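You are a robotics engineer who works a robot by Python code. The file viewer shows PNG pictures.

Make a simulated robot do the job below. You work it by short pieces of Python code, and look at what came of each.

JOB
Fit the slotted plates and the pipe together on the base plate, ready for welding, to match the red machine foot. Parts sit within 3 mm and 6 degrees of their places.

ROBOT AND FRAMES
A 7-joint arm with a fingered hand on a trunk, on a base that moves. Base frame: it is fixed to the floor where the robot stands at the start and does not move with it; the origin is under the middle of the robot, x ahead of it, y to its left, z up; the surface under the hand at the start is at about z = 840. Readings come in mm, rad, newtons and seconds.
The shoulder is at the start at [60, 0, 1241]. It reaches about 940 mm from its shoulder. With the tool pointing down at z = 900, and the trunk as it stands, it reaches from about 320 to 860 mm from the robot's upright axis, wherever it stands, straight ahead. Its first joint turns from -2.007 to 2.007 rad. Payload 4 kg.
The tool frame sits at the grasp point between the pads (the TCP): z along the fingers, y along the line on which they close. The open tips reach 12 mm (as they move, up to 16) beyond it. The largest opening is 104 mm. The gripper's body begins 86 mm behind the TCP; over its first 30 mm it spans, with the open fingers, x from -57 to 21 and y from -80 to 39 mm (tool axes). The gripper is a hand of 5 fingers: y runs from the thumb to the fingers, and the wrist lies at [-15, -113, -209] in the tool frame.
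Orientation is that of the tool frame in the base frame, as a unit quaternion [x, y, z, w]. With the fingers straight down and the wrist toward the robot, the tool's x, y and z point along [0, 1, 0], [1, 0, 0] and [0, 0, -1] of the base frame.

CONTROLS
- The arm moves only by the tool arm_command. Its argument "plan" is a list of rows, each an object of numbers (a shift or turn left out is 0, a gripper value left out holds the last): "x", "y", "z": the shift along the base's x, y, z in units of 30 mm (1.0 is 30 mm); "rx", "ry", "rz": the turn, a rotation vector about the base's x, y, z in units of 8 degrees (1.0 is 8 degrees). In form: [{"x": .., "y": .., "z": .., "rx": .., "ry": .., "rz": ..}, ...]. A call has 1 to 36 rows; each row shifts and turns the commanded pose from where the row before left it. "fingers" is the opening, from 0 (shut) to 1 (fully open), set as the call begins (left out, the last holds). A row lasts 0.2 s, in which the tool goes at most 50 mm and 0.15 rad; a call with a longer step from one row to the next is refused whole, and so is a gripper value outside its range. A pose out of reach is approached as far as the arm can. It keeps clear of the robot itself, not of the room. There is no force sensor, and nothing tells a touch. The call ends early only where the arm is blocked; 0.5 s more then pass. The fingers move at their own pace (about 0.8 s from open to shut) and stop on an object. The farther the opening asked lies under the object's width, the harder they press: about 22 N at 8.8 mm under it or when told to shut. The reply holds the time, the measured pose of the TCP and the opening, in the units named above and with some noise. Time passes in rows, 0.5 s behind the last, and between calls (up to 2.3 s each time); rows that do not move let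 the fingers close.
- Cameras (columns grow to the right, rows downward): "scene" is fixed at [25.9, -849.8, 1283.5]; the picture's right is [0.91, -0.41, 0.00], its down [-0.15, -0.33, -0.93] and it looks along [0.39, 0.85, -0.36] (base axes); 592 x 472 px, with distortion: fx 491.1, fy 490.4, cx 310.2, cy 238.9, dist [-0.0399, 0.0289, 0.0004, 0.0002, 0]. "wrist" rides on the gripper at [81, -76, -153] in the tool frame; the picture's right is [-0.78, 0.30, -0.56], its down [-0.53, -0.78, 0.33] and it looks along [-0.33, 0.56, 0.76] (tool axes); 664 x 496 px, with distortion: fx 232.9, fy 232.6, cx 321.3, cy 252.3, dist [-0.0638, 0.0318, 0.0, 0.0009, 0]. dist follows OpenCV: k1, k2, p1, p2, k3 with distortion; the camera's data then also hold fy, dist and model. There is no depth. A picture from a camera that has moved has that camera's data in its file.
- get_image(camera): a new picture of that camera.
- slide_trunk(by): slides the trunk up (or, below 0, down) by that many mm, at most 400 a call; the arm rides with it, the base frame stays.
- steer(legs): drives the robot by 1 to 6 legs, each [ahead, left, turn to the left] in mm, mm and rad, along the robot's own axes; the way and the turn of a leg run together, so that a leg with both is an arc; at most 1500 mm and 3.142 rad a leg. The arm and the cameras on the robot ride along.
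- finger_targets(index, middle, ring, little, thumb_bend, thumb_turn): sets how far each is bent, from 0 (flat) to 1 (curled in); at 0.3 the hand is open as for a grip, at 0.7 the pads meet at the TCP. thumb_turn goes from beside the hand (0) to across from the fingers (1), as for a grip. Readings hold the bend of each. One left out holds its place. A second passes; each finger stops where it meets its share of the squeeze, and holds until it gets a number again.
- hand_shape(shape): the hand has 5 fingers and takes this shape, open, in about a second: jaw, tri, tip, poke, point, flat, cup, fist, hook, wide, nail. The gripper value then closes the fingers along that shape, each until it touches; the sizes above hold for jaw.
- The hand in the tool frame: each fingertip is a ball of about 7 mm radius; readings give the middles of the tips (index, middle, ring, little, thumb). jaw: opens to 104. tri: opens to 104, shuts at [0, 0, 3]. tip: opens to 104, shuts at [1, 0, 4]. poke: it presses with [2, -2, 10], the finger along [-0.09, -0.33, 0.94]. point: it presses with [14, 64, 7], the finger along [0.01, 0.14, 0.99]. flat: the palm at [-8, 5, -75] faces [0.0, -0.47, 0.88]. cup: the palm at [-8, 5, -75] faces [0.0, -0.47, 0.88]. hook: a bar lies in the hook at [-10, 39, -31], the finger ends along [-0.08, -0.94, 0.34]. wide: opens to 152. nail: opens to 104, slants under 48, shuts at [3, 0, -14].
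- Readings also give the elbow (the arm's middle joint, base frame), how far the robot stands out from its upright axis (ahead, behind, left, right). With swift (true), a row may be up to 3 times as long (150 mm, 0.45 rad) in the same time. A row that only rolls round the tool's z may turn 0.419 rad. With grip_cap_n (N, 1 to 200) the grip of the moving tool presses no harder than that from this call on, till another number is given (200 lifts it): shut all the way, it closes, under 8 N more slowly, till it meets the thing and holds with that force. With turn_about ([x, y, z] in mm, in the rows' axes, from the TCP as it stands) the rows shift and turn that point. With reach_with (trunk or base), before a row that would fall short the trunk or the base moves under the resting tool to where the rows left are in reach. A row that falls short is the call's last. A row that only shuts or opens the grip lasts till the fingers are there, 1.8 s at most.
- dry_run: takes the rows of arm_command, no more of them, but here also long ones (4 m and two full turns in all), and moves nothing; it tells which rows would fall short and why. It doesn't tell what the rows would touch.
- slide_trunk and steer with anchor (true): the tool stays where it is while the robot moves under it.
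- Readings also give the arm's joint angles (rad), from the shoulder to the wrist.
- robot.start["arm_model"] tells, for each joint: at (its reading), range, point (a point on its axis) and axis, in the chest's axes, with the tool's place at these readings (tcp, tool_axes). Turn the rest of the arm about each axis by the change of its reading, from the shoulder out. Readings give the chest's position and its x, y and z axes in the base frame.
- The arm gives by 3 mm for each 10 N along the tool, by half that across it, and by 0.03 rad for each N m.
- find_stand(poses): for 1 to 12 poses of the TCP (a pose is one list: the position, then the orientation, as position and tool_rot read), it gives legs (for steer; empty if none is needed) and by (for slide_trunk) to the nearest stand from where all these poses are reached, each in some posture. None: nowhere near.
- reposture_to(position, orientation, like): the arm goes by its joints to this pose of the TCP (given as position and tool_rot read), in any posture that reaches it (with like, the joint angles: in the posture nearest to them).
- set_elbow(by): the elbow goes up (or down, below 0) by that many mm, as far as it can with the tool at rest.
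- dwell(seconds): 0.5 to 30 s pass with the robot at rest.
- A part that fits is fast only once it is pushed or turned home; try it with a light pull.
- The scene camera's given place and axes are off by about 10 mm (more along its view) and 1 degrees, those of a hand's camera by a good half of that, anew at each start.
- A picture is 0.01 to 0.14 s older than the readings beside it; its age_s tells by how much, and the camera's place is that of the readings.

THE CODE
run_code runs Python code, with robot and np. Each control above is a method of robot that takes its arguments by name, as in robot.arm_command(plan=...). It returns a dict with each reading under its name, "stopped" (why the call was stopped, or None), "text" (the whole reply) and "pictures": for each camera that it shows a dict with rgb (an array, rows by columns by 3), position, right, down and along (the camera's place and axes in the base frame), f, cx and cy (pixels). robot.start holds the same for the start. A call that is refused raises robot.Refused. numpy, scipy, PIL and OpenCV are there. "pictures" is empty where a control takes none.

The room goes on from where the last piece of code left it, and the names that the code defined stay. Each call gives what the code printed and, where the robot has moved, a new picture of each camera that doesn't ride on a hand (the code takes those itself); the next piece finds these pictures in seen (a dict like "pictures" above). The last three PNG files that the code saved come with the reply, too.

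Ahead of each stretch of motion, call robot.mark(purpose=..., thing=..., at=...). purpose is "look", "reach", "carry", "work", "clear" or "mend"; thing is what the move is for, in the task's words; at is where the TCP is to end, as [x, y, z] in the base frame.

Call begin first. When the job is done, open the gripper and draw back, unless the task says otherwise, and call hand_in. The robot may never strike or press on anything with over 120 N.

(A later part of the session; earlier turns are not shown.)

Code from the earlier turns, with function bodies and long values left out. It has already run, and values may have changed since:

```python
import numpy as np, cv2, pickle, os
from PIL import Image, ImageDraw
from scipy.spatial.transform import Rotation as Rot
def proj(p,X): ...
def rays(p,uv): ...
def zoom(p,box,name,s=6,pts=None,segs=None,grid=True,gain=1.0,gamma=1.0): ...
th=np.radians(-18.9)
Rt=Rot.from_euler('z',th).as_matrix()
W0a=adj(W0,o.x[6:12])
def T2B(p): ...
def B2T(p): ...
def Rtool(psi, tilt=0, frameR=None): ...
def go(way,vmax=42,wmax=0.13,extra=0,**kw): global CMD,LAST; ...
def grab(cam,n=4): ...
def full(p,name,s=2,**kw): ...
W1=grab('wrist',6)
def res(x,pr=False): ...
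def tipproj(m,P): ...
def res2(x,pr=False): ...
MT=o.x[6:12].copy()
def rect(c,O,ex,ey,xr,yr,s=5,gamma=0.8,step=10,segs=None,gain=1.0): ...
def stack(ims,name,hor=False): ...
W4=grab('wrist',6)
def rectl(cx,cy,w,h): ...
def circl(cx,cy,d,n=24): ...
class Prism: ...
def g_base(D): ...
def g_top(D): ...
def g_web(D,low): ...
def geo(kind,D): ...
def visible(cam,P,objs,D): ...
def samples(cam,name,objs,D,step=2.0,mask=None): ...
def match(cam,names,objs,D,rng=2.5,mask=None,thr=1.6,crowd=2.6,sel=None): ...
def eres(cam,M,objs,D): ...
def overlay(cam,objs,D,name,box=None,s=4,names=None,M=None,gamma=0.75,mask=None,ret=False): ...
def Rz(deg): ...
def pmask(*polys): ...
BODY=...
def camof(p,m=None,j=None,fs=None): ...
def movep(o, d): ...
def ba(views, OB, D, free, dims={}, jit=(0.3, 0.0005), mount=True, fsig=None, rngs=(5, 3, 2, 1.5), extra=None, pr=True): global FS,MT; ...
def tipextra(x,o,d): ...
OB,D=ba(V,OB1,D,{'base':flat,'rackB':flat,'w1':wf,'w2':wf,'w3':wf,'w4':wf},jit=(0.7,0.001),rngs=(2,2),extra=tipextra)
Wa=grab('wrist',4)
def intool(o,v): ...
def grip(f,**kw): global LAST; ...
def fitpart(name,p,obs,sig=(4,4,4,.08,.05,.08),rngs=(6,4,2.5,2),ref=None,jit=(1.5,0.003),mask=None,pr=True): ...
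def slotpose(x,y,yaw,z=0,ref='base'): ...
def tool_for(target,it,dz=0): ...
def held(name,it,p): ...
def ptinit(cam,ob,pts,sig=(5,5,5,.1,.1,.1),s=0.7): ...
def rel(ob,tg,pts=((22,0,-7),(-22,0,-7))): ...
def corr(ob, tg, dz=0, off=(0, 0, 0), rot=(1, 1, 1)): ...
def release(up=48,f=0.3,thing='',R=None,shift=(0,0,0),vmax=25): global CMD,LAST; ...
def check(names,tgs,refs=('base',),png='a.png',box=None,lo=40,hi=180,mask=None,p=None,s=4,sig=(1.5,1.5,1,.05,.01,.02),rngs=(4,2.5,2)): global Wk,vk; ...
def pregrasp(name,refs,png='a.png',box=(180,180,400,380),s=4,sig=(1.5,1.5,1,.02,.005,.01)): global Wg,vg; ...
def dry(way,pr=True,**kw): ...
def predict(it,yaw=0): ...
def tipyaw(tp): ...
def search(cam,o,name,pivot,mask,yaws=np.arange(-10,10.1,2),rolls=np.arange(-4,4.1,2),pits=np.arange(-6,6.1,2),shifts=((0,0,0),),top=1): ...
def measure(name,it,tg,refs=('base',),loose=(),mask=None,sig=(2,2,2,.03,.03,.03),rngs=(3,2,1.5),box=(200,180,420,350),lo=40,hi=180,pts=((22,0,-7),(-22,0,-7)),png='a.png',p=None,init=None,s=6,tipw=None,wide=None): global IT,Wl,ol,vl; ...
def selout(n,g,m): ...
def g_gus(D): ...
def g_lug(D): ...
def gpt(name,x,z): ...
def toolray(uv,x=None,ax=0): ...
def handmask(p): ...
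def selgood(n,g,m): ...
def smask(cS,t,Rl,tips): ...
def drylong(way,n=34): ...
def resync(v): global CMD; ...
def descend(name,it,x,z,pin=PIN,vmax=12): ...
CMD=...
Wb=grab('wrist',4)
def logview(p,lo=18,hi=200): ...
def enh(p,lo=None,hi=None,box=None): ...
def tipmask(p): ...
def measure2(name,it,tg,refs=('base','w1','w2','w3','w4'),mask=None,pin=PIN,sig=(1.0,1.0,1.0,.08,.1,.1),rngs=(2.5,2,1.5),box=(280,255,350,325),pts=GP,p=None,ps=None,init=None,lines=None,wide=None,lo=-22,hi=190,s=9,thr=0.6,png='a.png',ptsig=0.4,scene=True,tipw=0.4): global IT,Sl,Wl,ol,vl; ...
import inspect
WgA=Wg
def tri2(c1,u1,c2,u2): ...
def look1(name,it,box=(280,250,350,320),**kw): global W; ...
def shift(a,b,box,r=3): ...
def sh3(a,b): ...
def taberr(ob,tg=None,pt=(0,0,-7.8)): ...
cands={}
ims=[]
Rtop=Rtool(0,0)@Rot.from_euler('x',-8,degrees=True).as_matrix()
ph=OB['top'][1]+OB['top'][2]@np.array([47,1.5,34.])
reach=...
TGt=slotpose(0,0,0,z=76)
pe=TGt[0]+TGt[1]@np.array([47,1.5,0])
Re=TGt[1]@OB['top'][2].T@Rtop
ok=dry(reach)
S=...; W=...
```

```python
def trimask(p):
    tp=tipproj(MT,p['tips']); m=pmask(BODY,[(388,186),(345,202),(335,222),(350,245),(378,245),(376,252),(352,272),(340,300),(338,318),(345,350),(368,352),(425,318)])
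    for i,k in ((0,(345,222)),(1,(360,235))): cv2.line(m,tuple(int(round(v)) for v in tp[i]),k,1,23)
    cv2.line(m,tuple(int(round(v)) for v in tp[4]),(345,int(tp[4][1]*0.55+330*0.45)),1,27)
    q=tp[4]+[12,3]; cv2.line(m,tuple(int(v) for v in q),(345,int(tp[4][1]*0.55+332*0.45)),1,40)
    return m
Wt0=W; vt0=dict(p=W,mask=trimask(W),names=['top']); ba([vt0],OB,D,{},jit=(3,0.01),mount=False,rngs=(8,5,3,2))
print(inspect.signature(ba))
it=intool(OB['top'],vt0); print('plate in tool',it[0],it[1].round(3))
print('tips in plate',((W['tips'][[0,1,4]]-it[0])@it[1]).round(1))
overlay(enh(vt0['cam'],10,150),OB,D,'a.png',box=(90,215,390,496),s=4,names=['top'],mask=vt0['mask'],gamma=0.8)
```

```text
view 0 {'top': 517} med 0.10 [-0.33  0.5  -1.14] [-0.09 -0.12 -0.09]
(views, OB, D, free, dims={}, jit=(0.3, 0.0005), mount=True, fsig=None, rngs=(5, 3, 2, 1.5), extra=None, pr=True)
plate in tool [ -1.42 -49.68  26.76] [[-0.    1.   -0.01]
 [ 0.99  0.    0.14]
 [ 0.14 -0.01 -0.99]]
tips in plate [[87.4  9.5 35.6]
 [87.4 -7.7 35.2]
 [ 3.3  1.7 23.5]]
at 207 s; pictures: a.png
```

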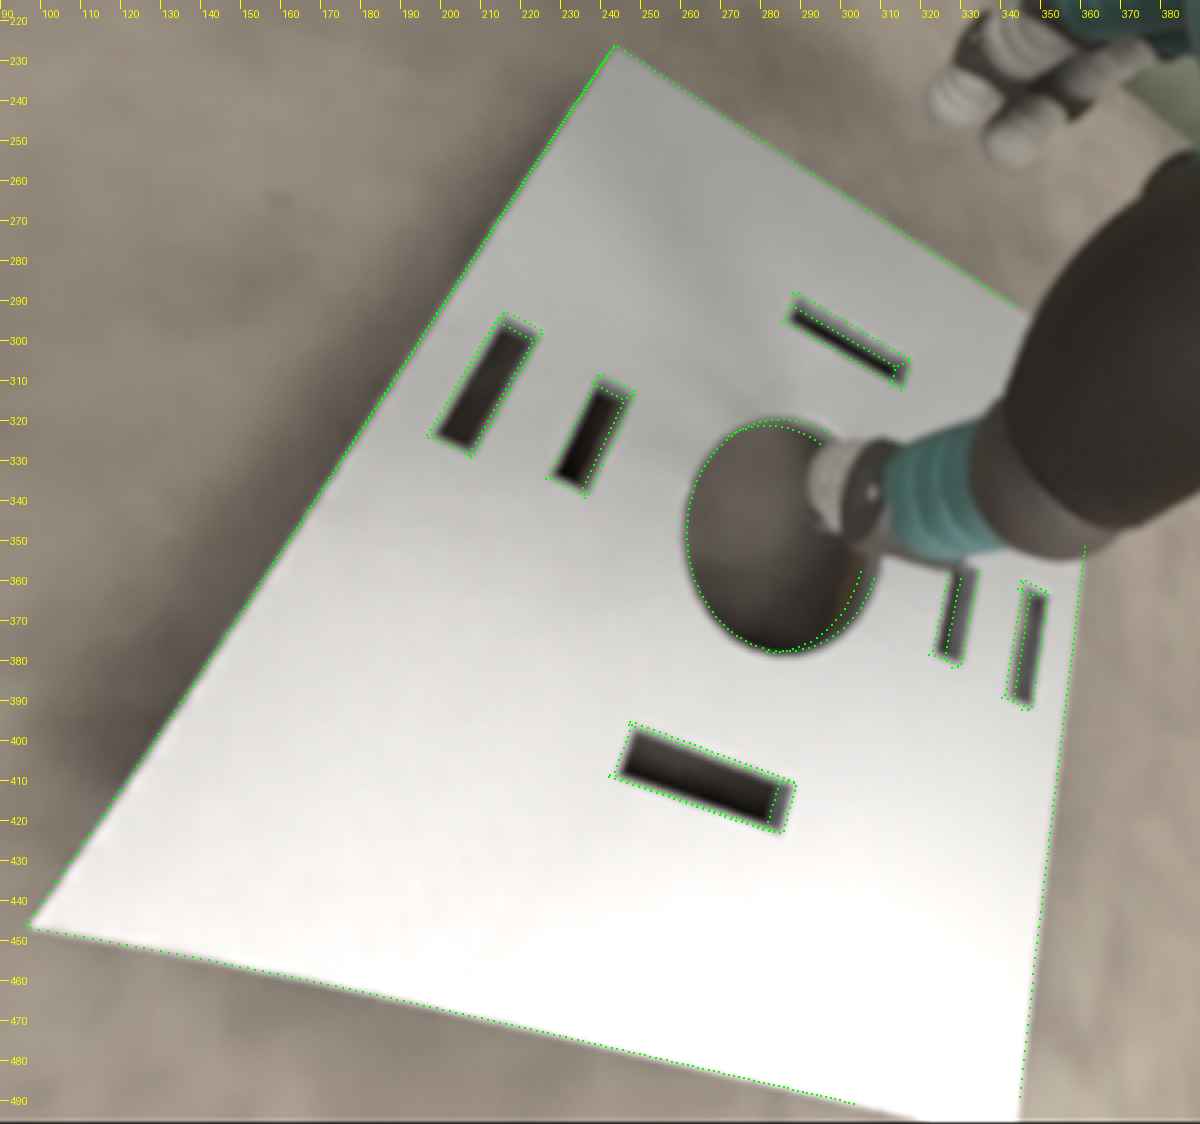

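```python
o_,D_=ba([dict(vt0)],OB,D,{},dims={'tw':1,'tl':2,'ts':2,'ll':2,'Th':2,'ls':1},jit=(3,0.01),mount=False,rngs=(2,1.5))
print({k:round(D_[k],2) for k in ('tw','tl','ts','ll','Th','ls')})
_,_,t,Rl=intool(OB['top'],vt0)
Rtop=Rtool(0,0)@Rot.from_euler('x',-6.6,degrees=True).as_matrix()
dR=Rtop@CMD[1].T; Rl2=dR@Rl
Pt,Rp=OB['top'][1:]
mid=np.array([-0.3,-0.7,3.7])
tgt=Pt+Rp@np.array([47.0,0,-6.0])-Rl2@mid
e=CMD[0]+(tgt-t)
print(B2T(e),((tgt+W['tips'][[0,1,4]]@Rl2.T-Pt)@Rp).round(1))
go([(e+[0,0,16],Rtop),(e+[0,0,0.5],Rtop)],vmax=9,extra=1)
W=grab('wrist',12); S=grab('scene',24)
Wt1=W; vt1=dict(p=W,mask=trimask(W),names=['top']); ba([vt1],OB,D,{},jit=(3,0.01),mount=False,rngs=(8,5,3,2))
it=intool(OB['top'],vt1); print('tips in plate',((W['tips'][[0,1,4]]-it[0])@it[1]).round(1))
overlay(enh(vt1['cam'],10,150),OB,D,'a.png',box=(200,200,400,400),s=6,names=['top'],gamma=0.8)
c=proj(camof(S),CMD[0])[0].astype(int); zoom(S,(c[0]-50,c[1]-40,c[0]+40,c[1]+30),'b.png',s=12,gamma=0.7,gain=1.2)
```

```text
view 0 {'top': 495} med 0.05 [ 0.14  0.09 -0.73] [ 0.05  0.02 -0.09]
{'tw': (np.float64(6.72), np.float64(0.16)), 'tl': (np.float64(30.81), np.float64(0.4)), 'ts': (np.float64(18.85), np.float64(0.6)), 'll': (np.float64(22.68), np.float64(0.46)), 'Th': (np.float64(43.36), np.float64(0.18)), 'ls': (np.float64(61.91), np.float64(0.14))}
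{'tw': np.float64(6.72), 'tl': np.float64(30.81), 'ts': np.float64(18.85), 'll': np.float64(22.68), 'Th': np.float64(43.36), 'ls': np.float64(61.91)}
[768.67  24.52 857.28] [[ 89.2   8.3  -0.9]
 [ 89.2  -9.   -1.3]
 [  4.8   0.4 -10.9]]
rows 7 stopped None | err [-2.66 -1.32 -1.06] [ 0.04 -0.02  0.02] | at [766.01  23.19 856.72] grip 70.0 q [0.782, 1.182, -0.058, 1.585, -0.855, -0.49, 0.469]
 view 0 {'top': 527} med 0.16 [ 1.14  1.07 -0.6 ] [-0.2  -0.12  0.01]
tips in plate [[ 89.4   7.4  -0.6]
 [ 89.3  -9.8  -1. ]
 [  5.   -0.4 -11.1]]
at 208 s; pictures: scene, a.png, b.png
```

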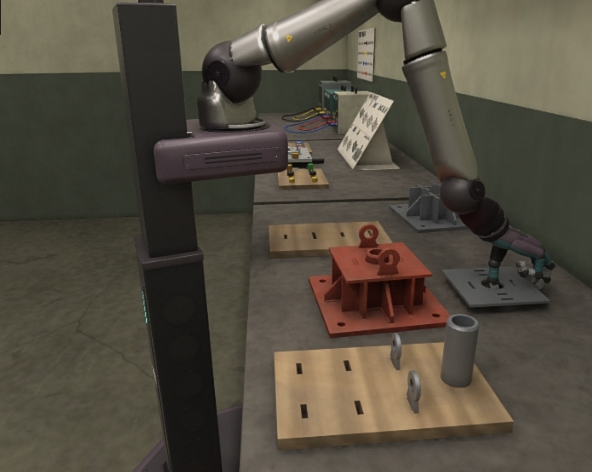

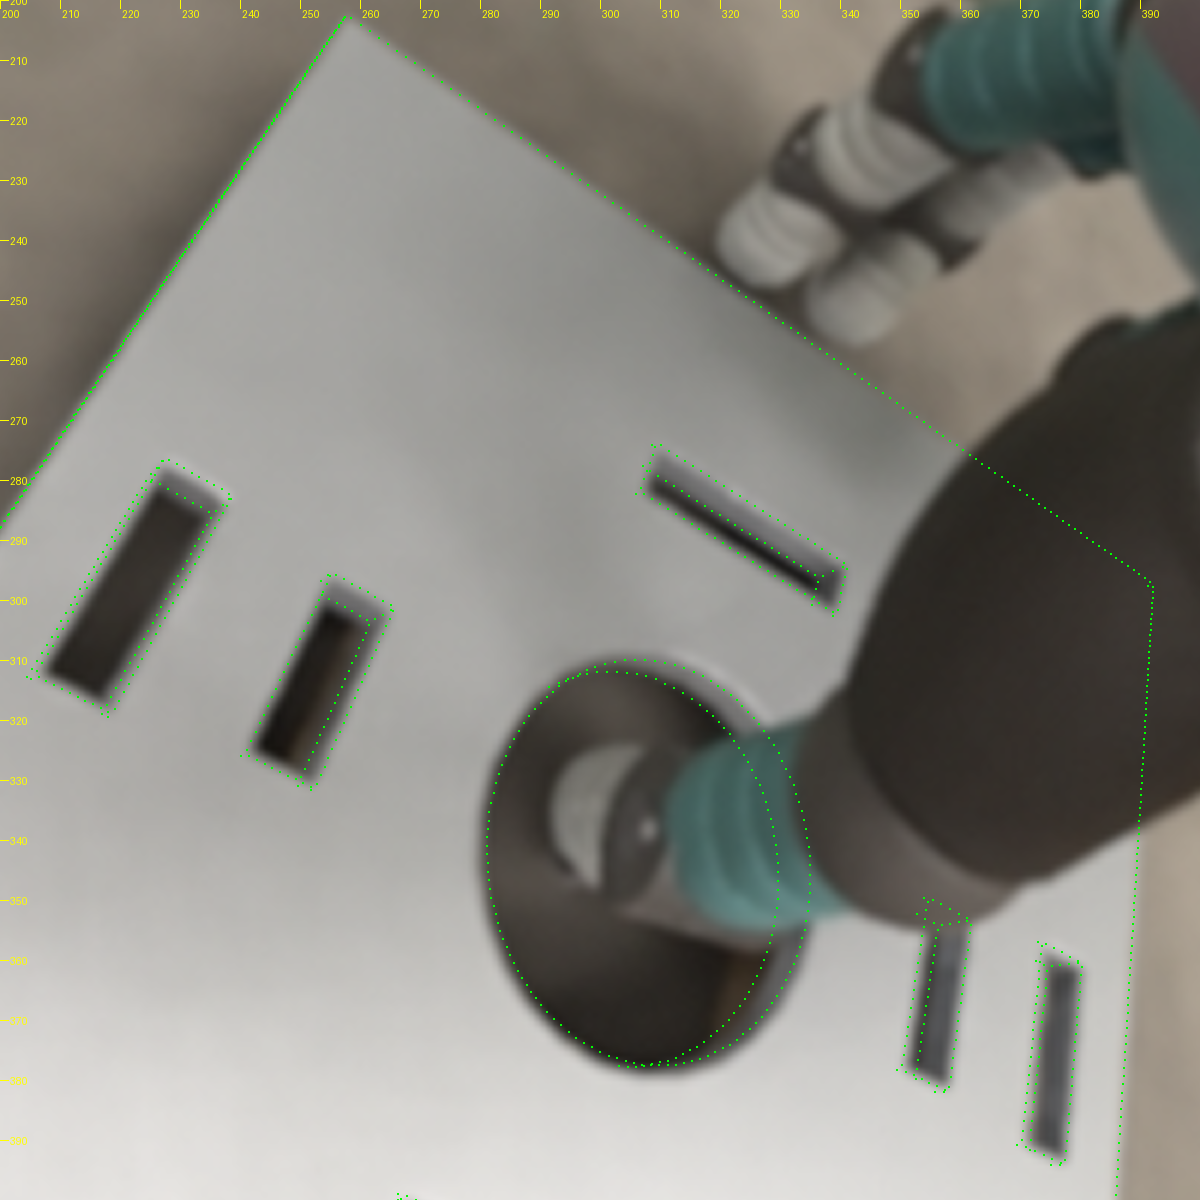

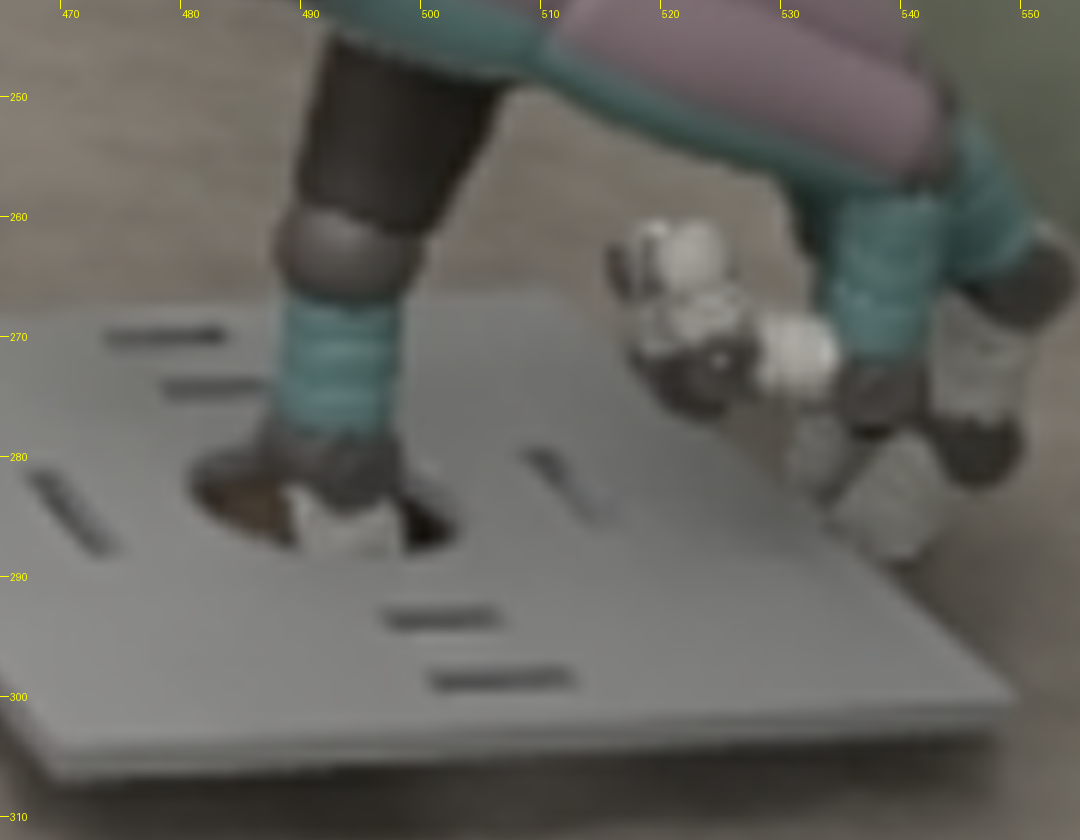

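```python
D.update({'tw':6.8,'tl':30.8,'ts':18.8,'ll':22.8,'Th':43.4})
grip(0)
Wt2=grab('wrist',6)
robot.mark(purpose='carry',thing='top plate',at=(TGt[0]+TGt[1]@np.array([48,0,-1.5])).round().tolist())
go([(CMD[0]+[0,0,10],CMD[1])],vmax=3,extra=1)
W=grab('wrist',12); S=grab('scene',24); Wt3=W
def platefit(W,it):
    o=dict(OB); o['top']=held('top',it,W); v=dict(p=W,mask=trimask(W),names=['top']); ba([v],o,D,{},jit=(4,0.03),mount=False,rngs=(10,6,3,2),pr=False)
    i2=intool(o['top'],v)[:2]; print('med',np.median(np.abs(eres(v['cam'],v['M'],o,D))).round(2),len(v['M']['top']['I']),'moved in grip',((i2[0]-it[0])@it[1]).round(2),(np.degrees(Rot.from_matrix(it[1].T@i2[1]).as_rotvec())).round(2),'tips in plate',((W['tips'][[0,1,4]]-i2[0])@i2[1]).round(1).tolist())
    return i2,o,v
it2,_,_=platefit(Wt2,it[:2]); it3,o,v=platefit(Wt3,it2)
print('plate now',B2T(o['top'][1]),np.degrees(Rot.from_matrix(OB['top'][2].T@held('top',it3,W)[2]).as_rotvec()))
overlay(enh(v['cam'],10,150),o,D,'a.png',box=(200,200,400,400),s=6,names=['top'],gamma=0.8)
zoom(S,(436,240,566,320),'b.png',s=10,gamma=0.7,gain=1.2)
```

```text
grip 43.6 [[8.6, 30.2, 4.6], [-9.2, 29.9, 3.9], [-24.9, -6.0, -63.9], [-36.4, -7.4, -68.6], [0.8, -30.5, 2.8]] [0.52, 0.53, 1.0, 1.0, 0.55, 1.0] stopped None at [766.61  21.52 856.38] t 210.8
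rows 6 stopped None | err [-2.23 -1.22 -1.43] [ 0.13 -0.23 -0.05] | at [766.45  23.29 866.34] grip 34.5 q [0.785, 1.155, -0.056, 1.604, -0.859, -0.49, 0.475]
med 0.08 518 moved in grip [-0.48  0.79  1.04] [-0.17  0.05 -0.66] tips in plate [[78.4, 8.3, -4.2], [78.2, -9.5, -3.5], [18.0, -0.3, -9.6]]
med 0.07 509 moved in grip [ 2.49 -0.49  0.53] [ -0.01 -10.51   1.71] tips in plate [[69.7, 7.3, -16.7], [63.0, -9.6, -14.5], [19.6, -0.3, -12.1]]
plate now [718.49  24.66 869.5 ] [  0.04 -10.55   0.95]
at 212 s; pictures: scene, a.png, b.png
```

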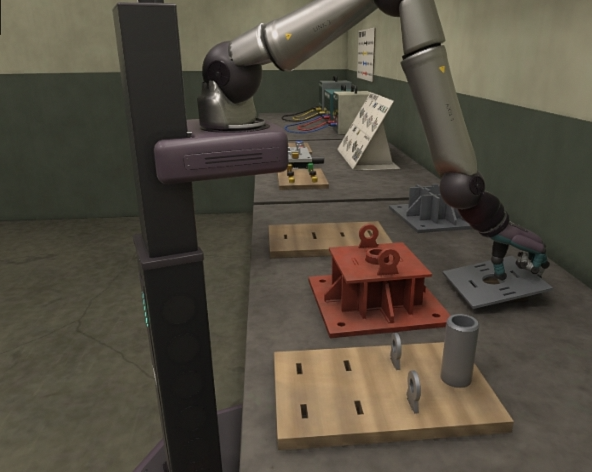

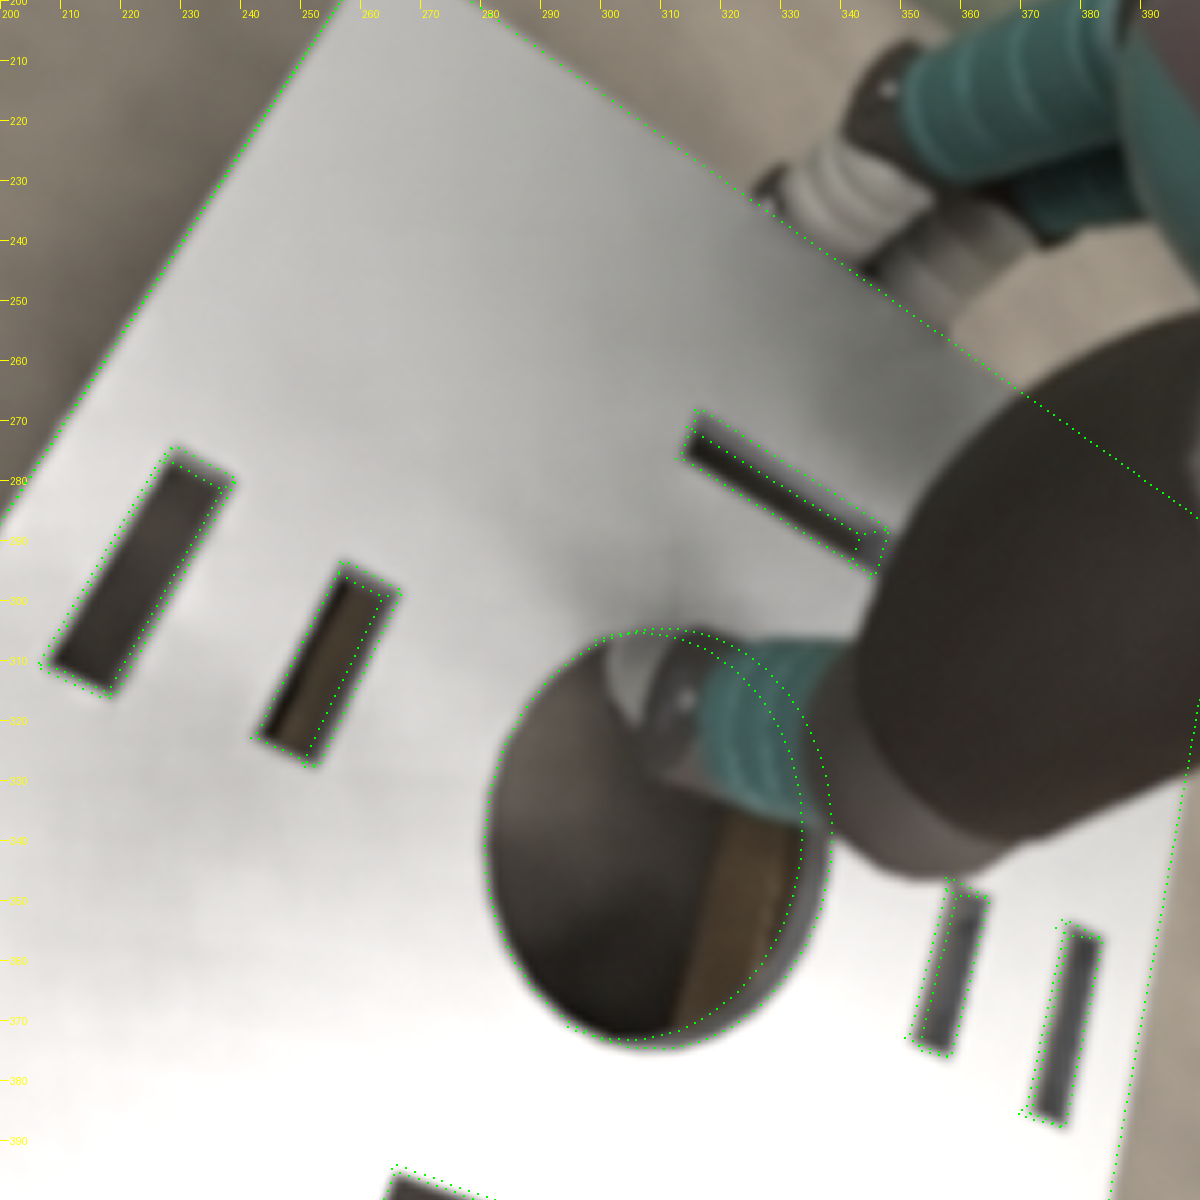

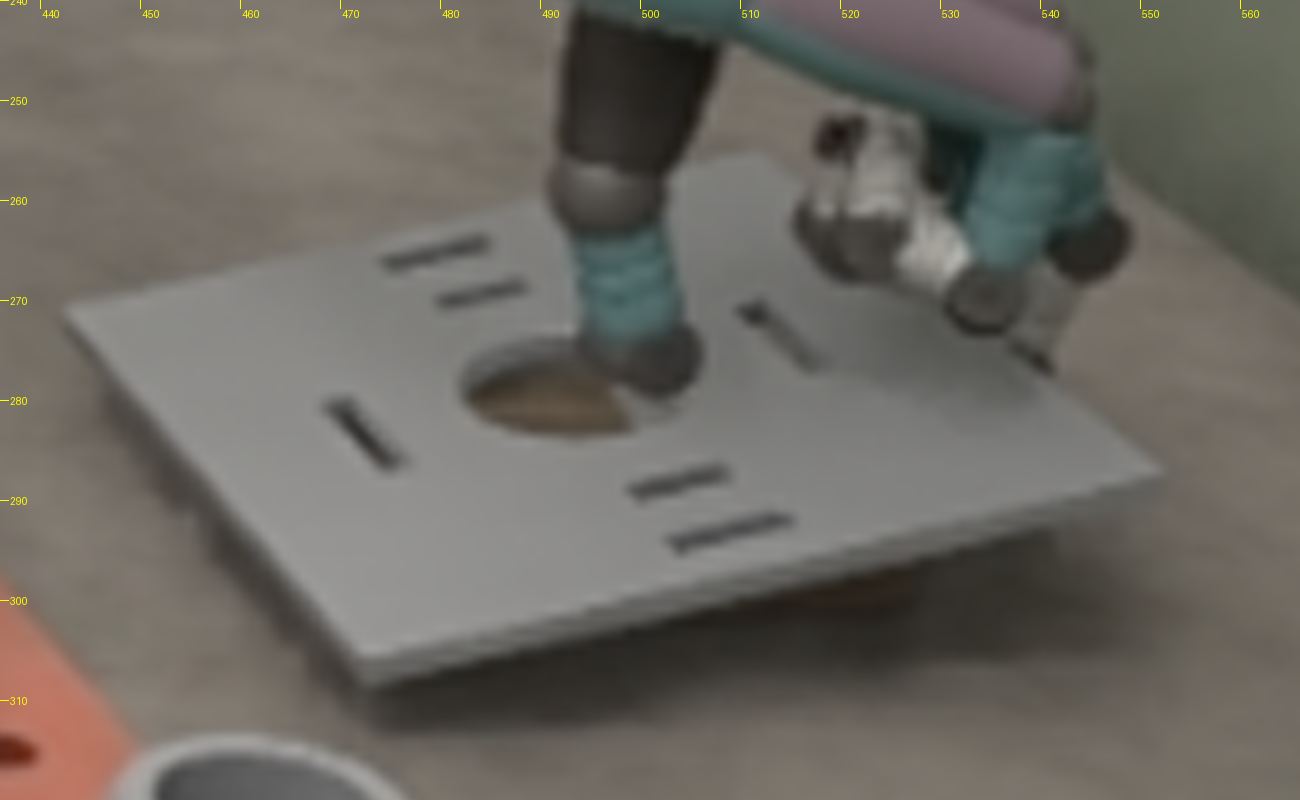

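```python
k_,Pn,Rn=held('top',it3,W); print(W['tips'])
piv=Pn+Rn@np.array([-58,0,-6.]); print(B2T(piv))
dR=Rot.from_rotvec(OB['top'][2][:,1]*np.radians(8.1)).as_matrix()
e=(piv+dR@(CMD[0]-piv),dR@CMD[1])
print(B2T(e[0]),((e[0]+W['tips'][[0,1,4]]@e[1].T)[:,2]-839).round(1))
robot.mark(purpose='mend',thing='top plate',at=e[0].round().tolist())
go([e],vmax=4,wmax=0.03)
W=grab('wrist',6); it4,o,v=platefit(W,it3); print('plate',B2T(held('top',it4,W)[1]),np.degrees(Rot.from_matrix(OB['top'][2].T@held('top',it4,W)[2]).as_rotvec()))
S=grab('scene',12); zoom(S,(436,240,566,320),'b.png',s=10,gamma=0.7,gain=1.2)
```

```text
[[  9.3  25.8   3.1]
 [ -7.7  19.2   1.3]
 [-24.9  -5.1 -66.2]
 [-36.1  -5.4 -69.2]
 [  0.8 -24.4   1.7]]
[665.06  23.22 853.51]
[769.65  24.51 853.03] [10.3 12.2 13. ]
rows 7 stopped None | err [-1.94 -2.98 -1.27] [ 0.05 -0.22 -0.26] | at [767.72  21.54 851.77] grip 33.0 q [0.853, 1.18, 0.075, 1.506, -1.155, -0.244, 0.696]
med 0.08 504 moved in grip [ 0.26 -0.89  0.19] [-0.04 -0.14  0.41] tips in plate [[69.2, 6.0, -16.5], [63.5, -10.0, -16.7], [19.3, -0.9, -12.3]]
plate [723.47  21.65 862.03] [-0.02 -2.58  1.17]
at 214 s; pictures: scene, b.png
```

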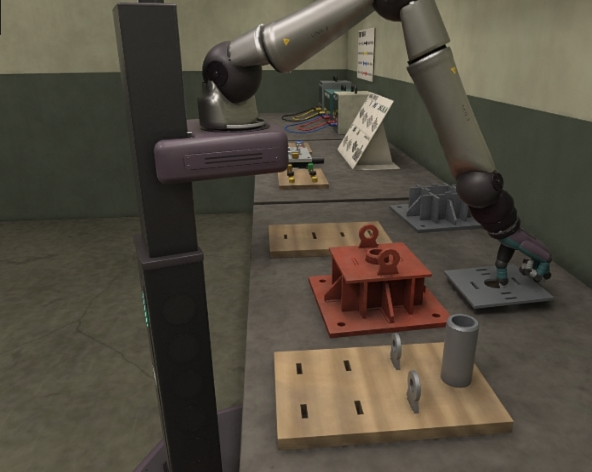

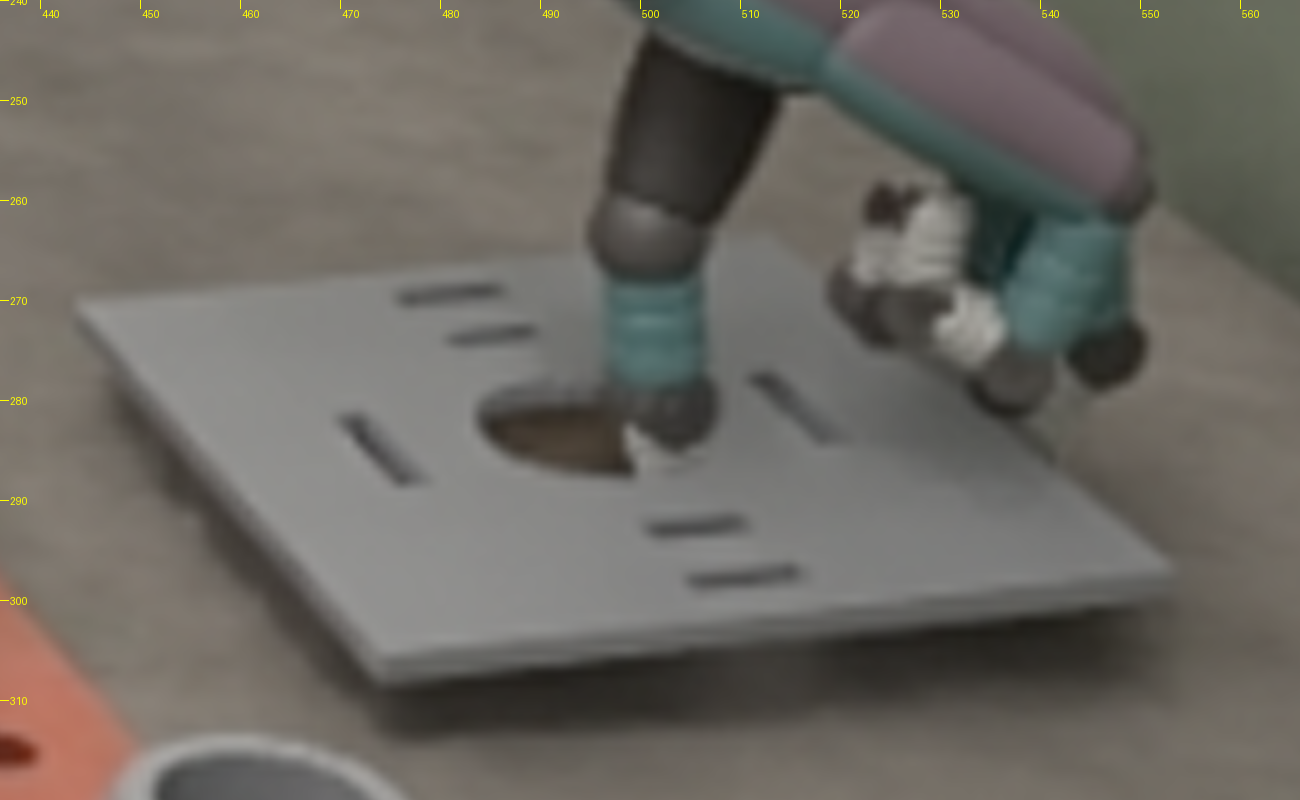

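```python
cs=camof(S); k_,Pn,Rn=held('top',it4,W)
o=dict(OB); o['top']=(k_,Pn,Rn); vs=dict(p=S,mask=pmask([(494,240),(560,240),(555,290),(494,290)],shape=(472,592)) if 'shape' in inspect.signature(pmask).parameters else np.zeros((472,592),np.uint8),names=['top']); ba([vs],o,D,{},jit=(3,0.001),mount=False,rngs=(2.5,1.5)); cs=vs['cam']
def onY(uv,y):
    d=rays(cs,np.array([uv],float))[0]; c=cs['position']; s=(y-(c-Pn)@Rn[:,1])/(d@Rn[:,1]); X=c+s*d; return ((X-Pn)@Rn).round(1), round(np.linalg.norm(X-c)/491,2)
for nm,uv,y in [('ring/little PIP',(537,277.5),-27),('ring/little PIP',(537,277.5),-43),('dip',(528,271.5),-40),('dip2',(523,270),-25),('middle PIP',(546.5,275),-11),('thumb IP',(503,280),-1),('thumb MCP',(500.5,263),-1)]: print(nm,y,onY(uv,y))
zoom(S,(490,245,560,300),'b.png',s=18,gamma=0.7,gain=1.3,pts=proj(cs,Pn+((W['tips']-it4[0])@it4[1])@Rn.T))
```

```text
view 0 {'top': 98} med 0.12 [-0.81  0.54  0.08] [0. 0. 0.]
ring/little PIP -27 (array([ 67.9, -27. ,  17. ]), np.float64(2.06))
ring/little PIP -43 (array([ 57.7, -43. ,  25.7]), np.float64(2.02))
dip -40 (array([ 40.3, -40. ,  38.3]), np.float64(1.99))
dip2 -25 (array([ 39.2, -25. ,  34.6]), np.float64(2.02))
middle PIP -11 (array([ 97. , -11. ,  11.6]), np.float64(2.12))
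thumb IP -1 (array([14.9, -1. ,  4.9]), np.float64(2.06))
thumb MCP -1 (array([ 6.3, -1. , 41.7]), np.float64(2.02))
at 214 s; pictures: b.png
```

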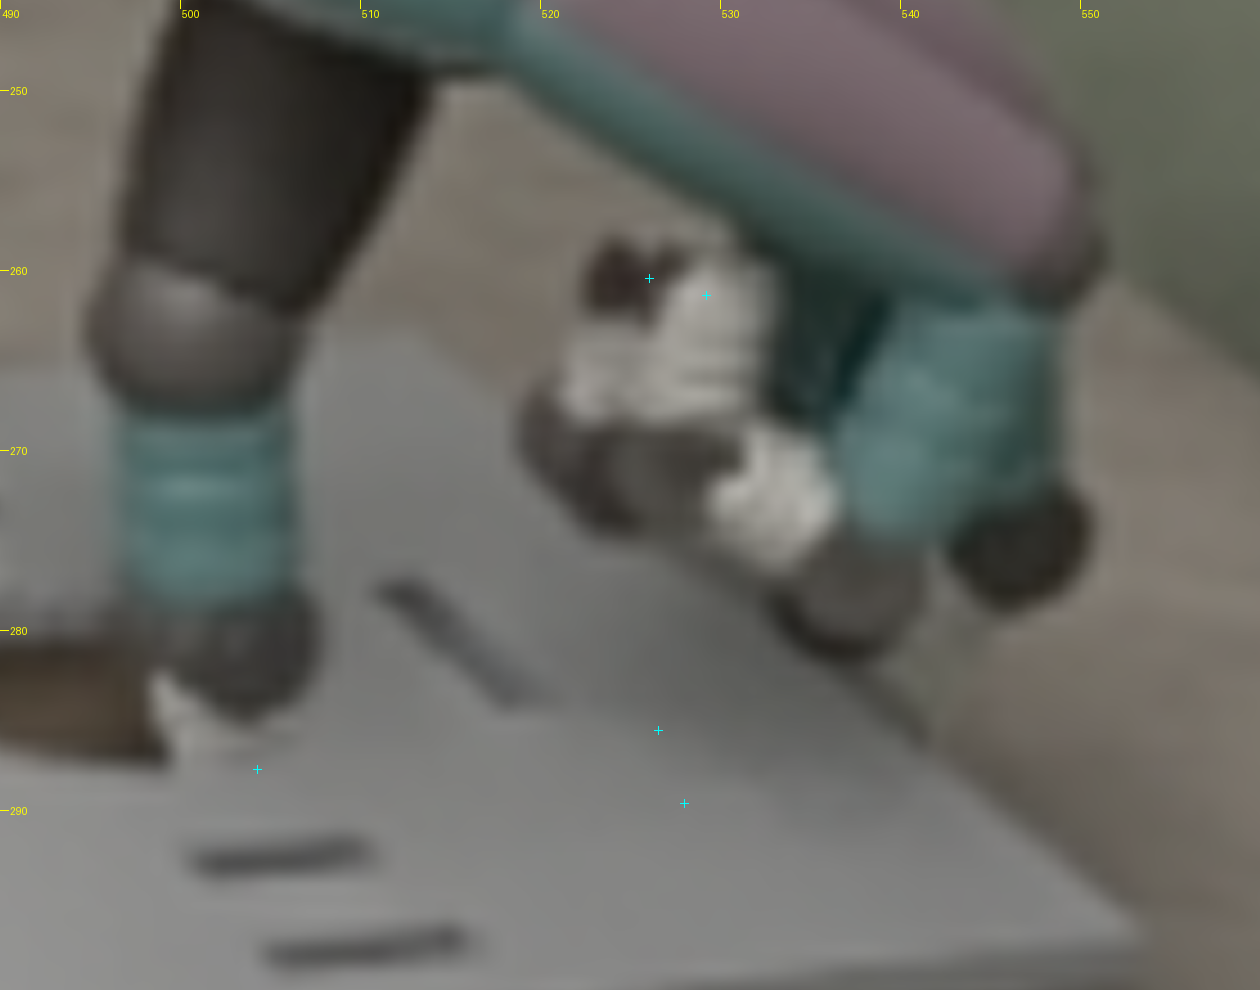

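```python
grip(0.67)
W=grab('wrist',8)
o=dict(OB); v=dict(p=W,mask=trimask(W),names=['top']); o,_=ba([v],OB,D,{'top':[6,6,0.01,0.05,0.001,0.001]},jit=(1.5,0.004),mount=False,rngs=(10,6,3,2))
OB['top']=o['top']; it=intool(OB['top'],v); print('tips in plate',((W['tips'][[0,1,4]]-it[0])@it[1]).round(1))
overlay(enh(v['cam'],10,150),OB,D,'a.png',box=(200,180,400,400),s=5,names=['top'],gamma=0.8)
```

```text
grip 70.2 [[8.4, 42.6, 3.7], [-8.3, 42.5, 3.9], [-25.7, -7.4, -55.2], [-35.9, -8.7, -62.1], [0.3, -42.7, 3.4]] [0.43, 0.43, 0.95, 0.96, 0.43, 0.99] stopped None at [766.8   24.27 852.7 ] t 216.2
 view 0 {'top': 518} med 0.08 [-0.05  0.11 -0.19] [ 0.01 -0.   -1.42]
  top [720.73  22.59 858.78] zyx [0.07 0.   0.05] sd [1.48 1.55 0.01 0.23 0.06 0.06]
tips in plate [[ 86.8   7.  -11. ]
 [ 86.2  -9.7 -11.2]
 [  1.3   1.4  -8.6]]
at 216 s; pictures: scene, a.png
```

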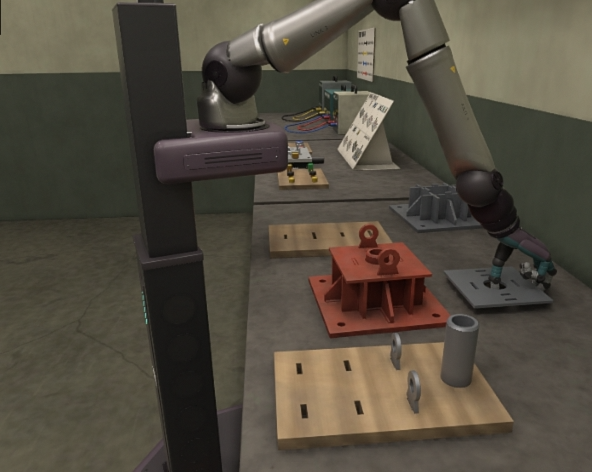

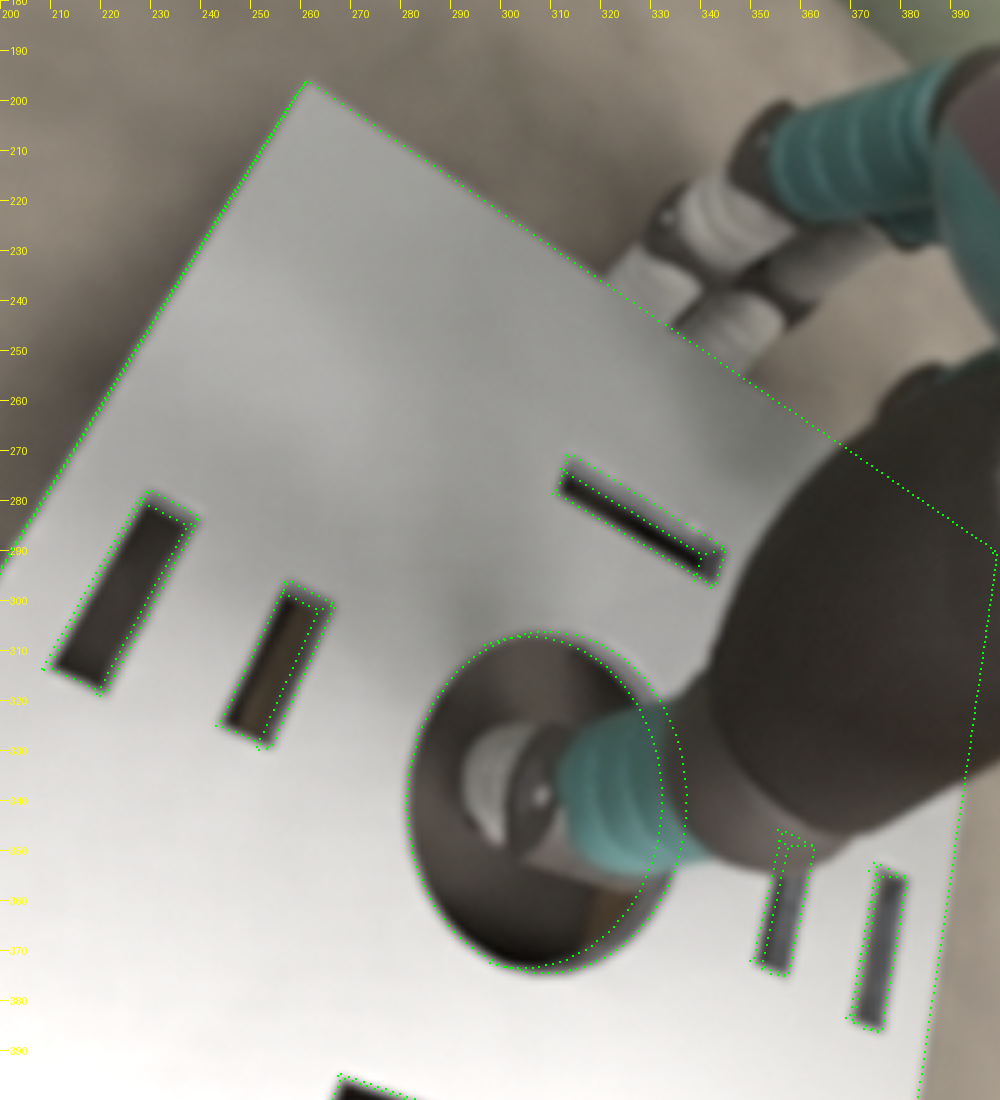

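```python
k_,Pn,Rn=held('top',it[:2],W); yaw=np.arctan2(Rn[1,0],Rn[0,0]); Pn[2]=858.8
OB['top']=('top',Pn,Rot.from_euler('z',yaw).as_matrix()); print(B2T(Pn),np.degrees(yaw-th))
Pt,Rp=OB['top'][1:]
Rtop=Rtool(np.degrees(yaw-th),0)@Rot.from_euler('x',1.8,degrees=True).as_matrix()
fm=W['tips'][:2].mean(0); cur=(fm-it[0])@it[1]; print(cur)
def at_f(x,y,z): return (CMD0[0]+CMD0[1]@fm+Rp@(np.array([x,y,z])-cur)-Rtop@fm,Rtop)
CMD0=list(CMD)
way=[(CMD[0]+[0,0,20]+Rp@np.array([1,0,0]),CMD[1]),at_f(55,0,22),at_f(5,0,22),at_f(-8.5,0,13)]
robot.mark(purpose='reach',thing='top plate',at=at_f(-8.5,0,-11)[0].round().tolist())
if dry(way,vmax=18): go(way,vmax=18,extra=1)
W=grab('wrist',8)
v=dict(p=W,mask=trimask(W),names=['top']); ba([v],OB,D,{},jit=(3,0.01),mount=False,rngs=(8,5,3,2))
it=intool(OB['top'],v); print('tips in plate',((W['tips'][[0,1,4]]-it[0])@it[1]).round(1))
overlay(enh(v['cam'],10,150),OB,D,'a.png',box=(200,150,420,380),s=5,names=['top'],gamma=0.8)
```

```text
[722.73  23.27 858.8 ] 1.4889458001483693
[ 86.52  -1.33 -11.12]
9 every row is in reach
rows 10 stopped None | err [-1.53 -1.88 -2.02] [ 0.02  0.07 -0.25] | at [673.14  20.4  875.36] grip 70.2 q [0.88, 1.033, -0.04, 1.82, -0.998, -0.431, 0.468]
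 view 0 {'top': 202} med 0.08 [-1.23  0.93 -0.51] [ 0.07 -0.08  0.  ]
tips in plate [[ -8.1   7.8  11.1]
 [ -8.3  -8.9  10.8]
 [-93.4   0.1  14. ]]
at 219 s; pictures: scene, a.png
```

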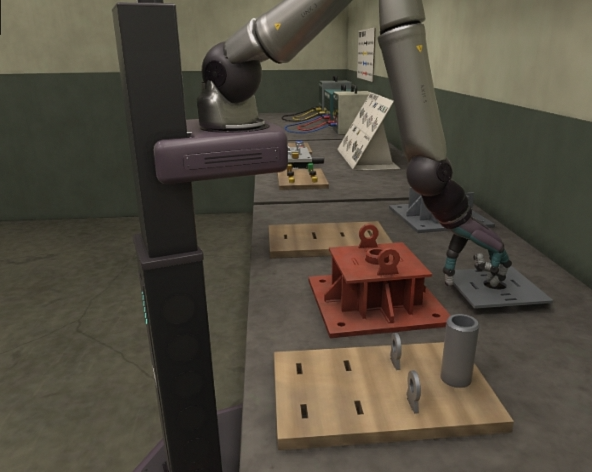

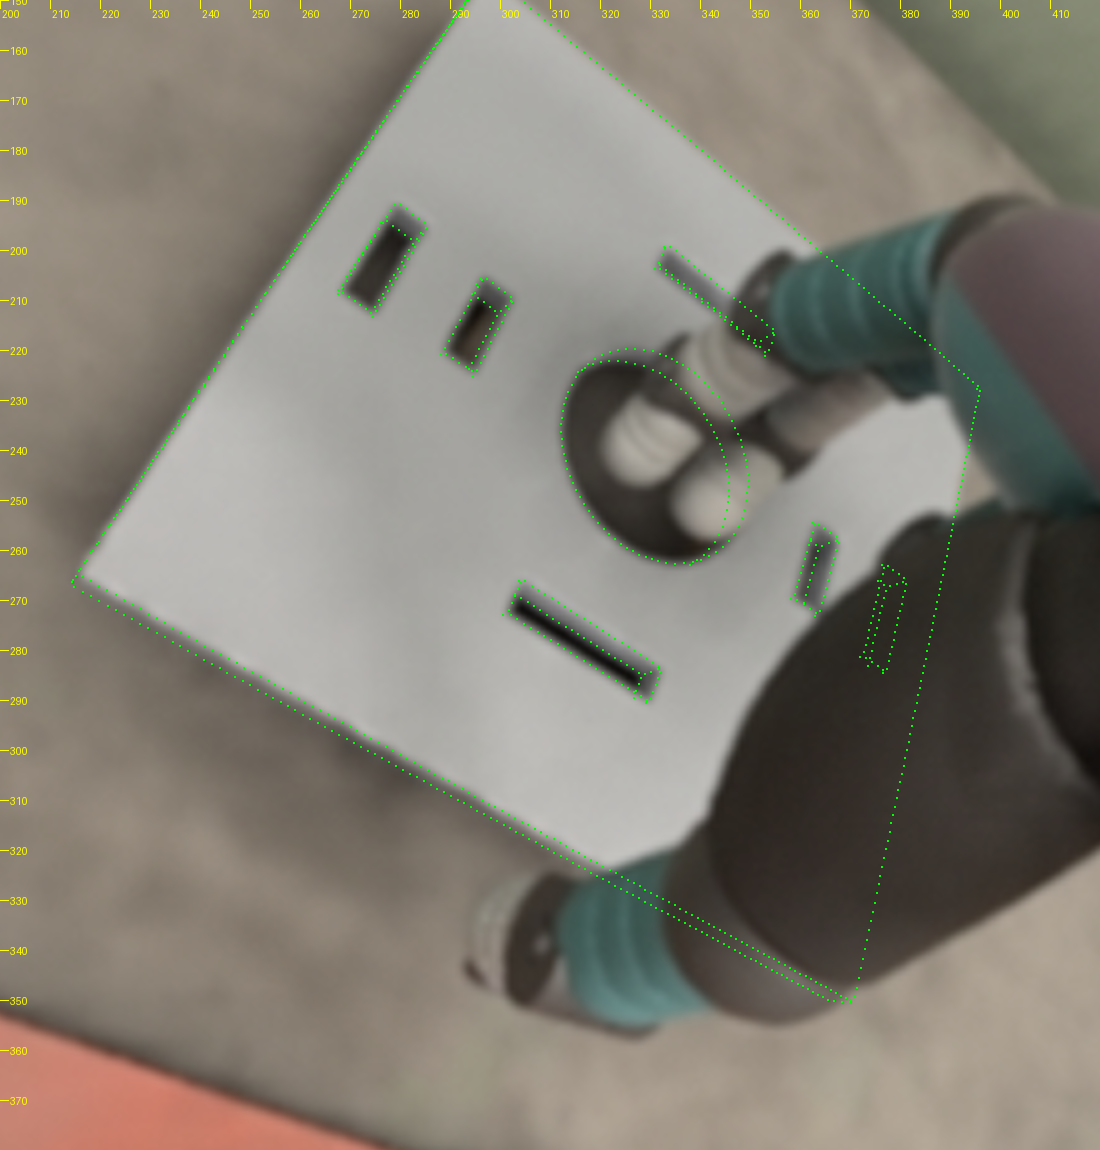

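```python
e1=CMD[0]+Rp@np.array([3.0,0.5,-13]); e2=CMD[0]+Rp@np.array([1.6,0.5,-21.5])
go([(e1,CMD[1]),(e2,CMD[1])],vmax=7,fingers=0.62,extra=1)
W=grab('wrist',8); v=dict(p=W,mask=trimask(W),names=['top']); ba([v],OB,D,{},jit=(3,0.01),mount=False,rngs=(8,5,3,2))
it=intool(OB['top'],v); tp=((W['tips'][[0,1,4]]-it[0])@it[1]); print('tips in plate',tp.round(1))
if tp[:2,2].max()<-8.5 and abs(tp[:2,1].mean())<2:
    grip(0)
    W=grab('wrist',8); it5,o,v=platefit(W,it[:2])
else: o=OB
overlay(enh(v['cam'],10,150),o,D,'a.png',box=(200,130,420,360),s=5,names=['top'],gamma=0.8)
S=grab('scene',12); zoom(S,(426,230,556,320),'b.png',s=10,gamma=0.7,gain=1.2)
```

```text
rows 6 stopped None | err [-2.33 -0.37 -1.41] [ 0.04  0.06 -0.16] | at [673.93  22.45 854.47] grip 64.6 q [0.86, 1.093, -0.058, 1.787, -0.949, -0.456, 0.431]
 view 0 {'top': 225} med 0.09 [ 0.36  0.51 -0.37] [-0.13  0.02 -0.05]
tips in plate [[ -9.3   9.7  -9.7]
 [ -9.4  -8.6  -9.7]
 [-88.4   0.9  -5.9]]
grip 36.2 [[7.6, 23.5, 3.0], [-8.6, 19.9, 2.8], [-24.9, -6.6, -59.4], [-36.1, -7.1, -66.1], [0.5, -21.7, 1.4]] [0.57, 0.62, 0.98, 0.99, 0.56, 1.0] stopped None at [674.2   22.27 854.19] t 221.5
med 0.08 187 moved in grip [0.61 1.41 6.37] [-0.13  5.48  0.29] tips in plate [[-24.2, 6.8, -17.1], [-27.9, -9.4, -17.1], [-69.5, 0.1, -18.3]]
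at 221 s; pictures: scene, a.png, b.png
```

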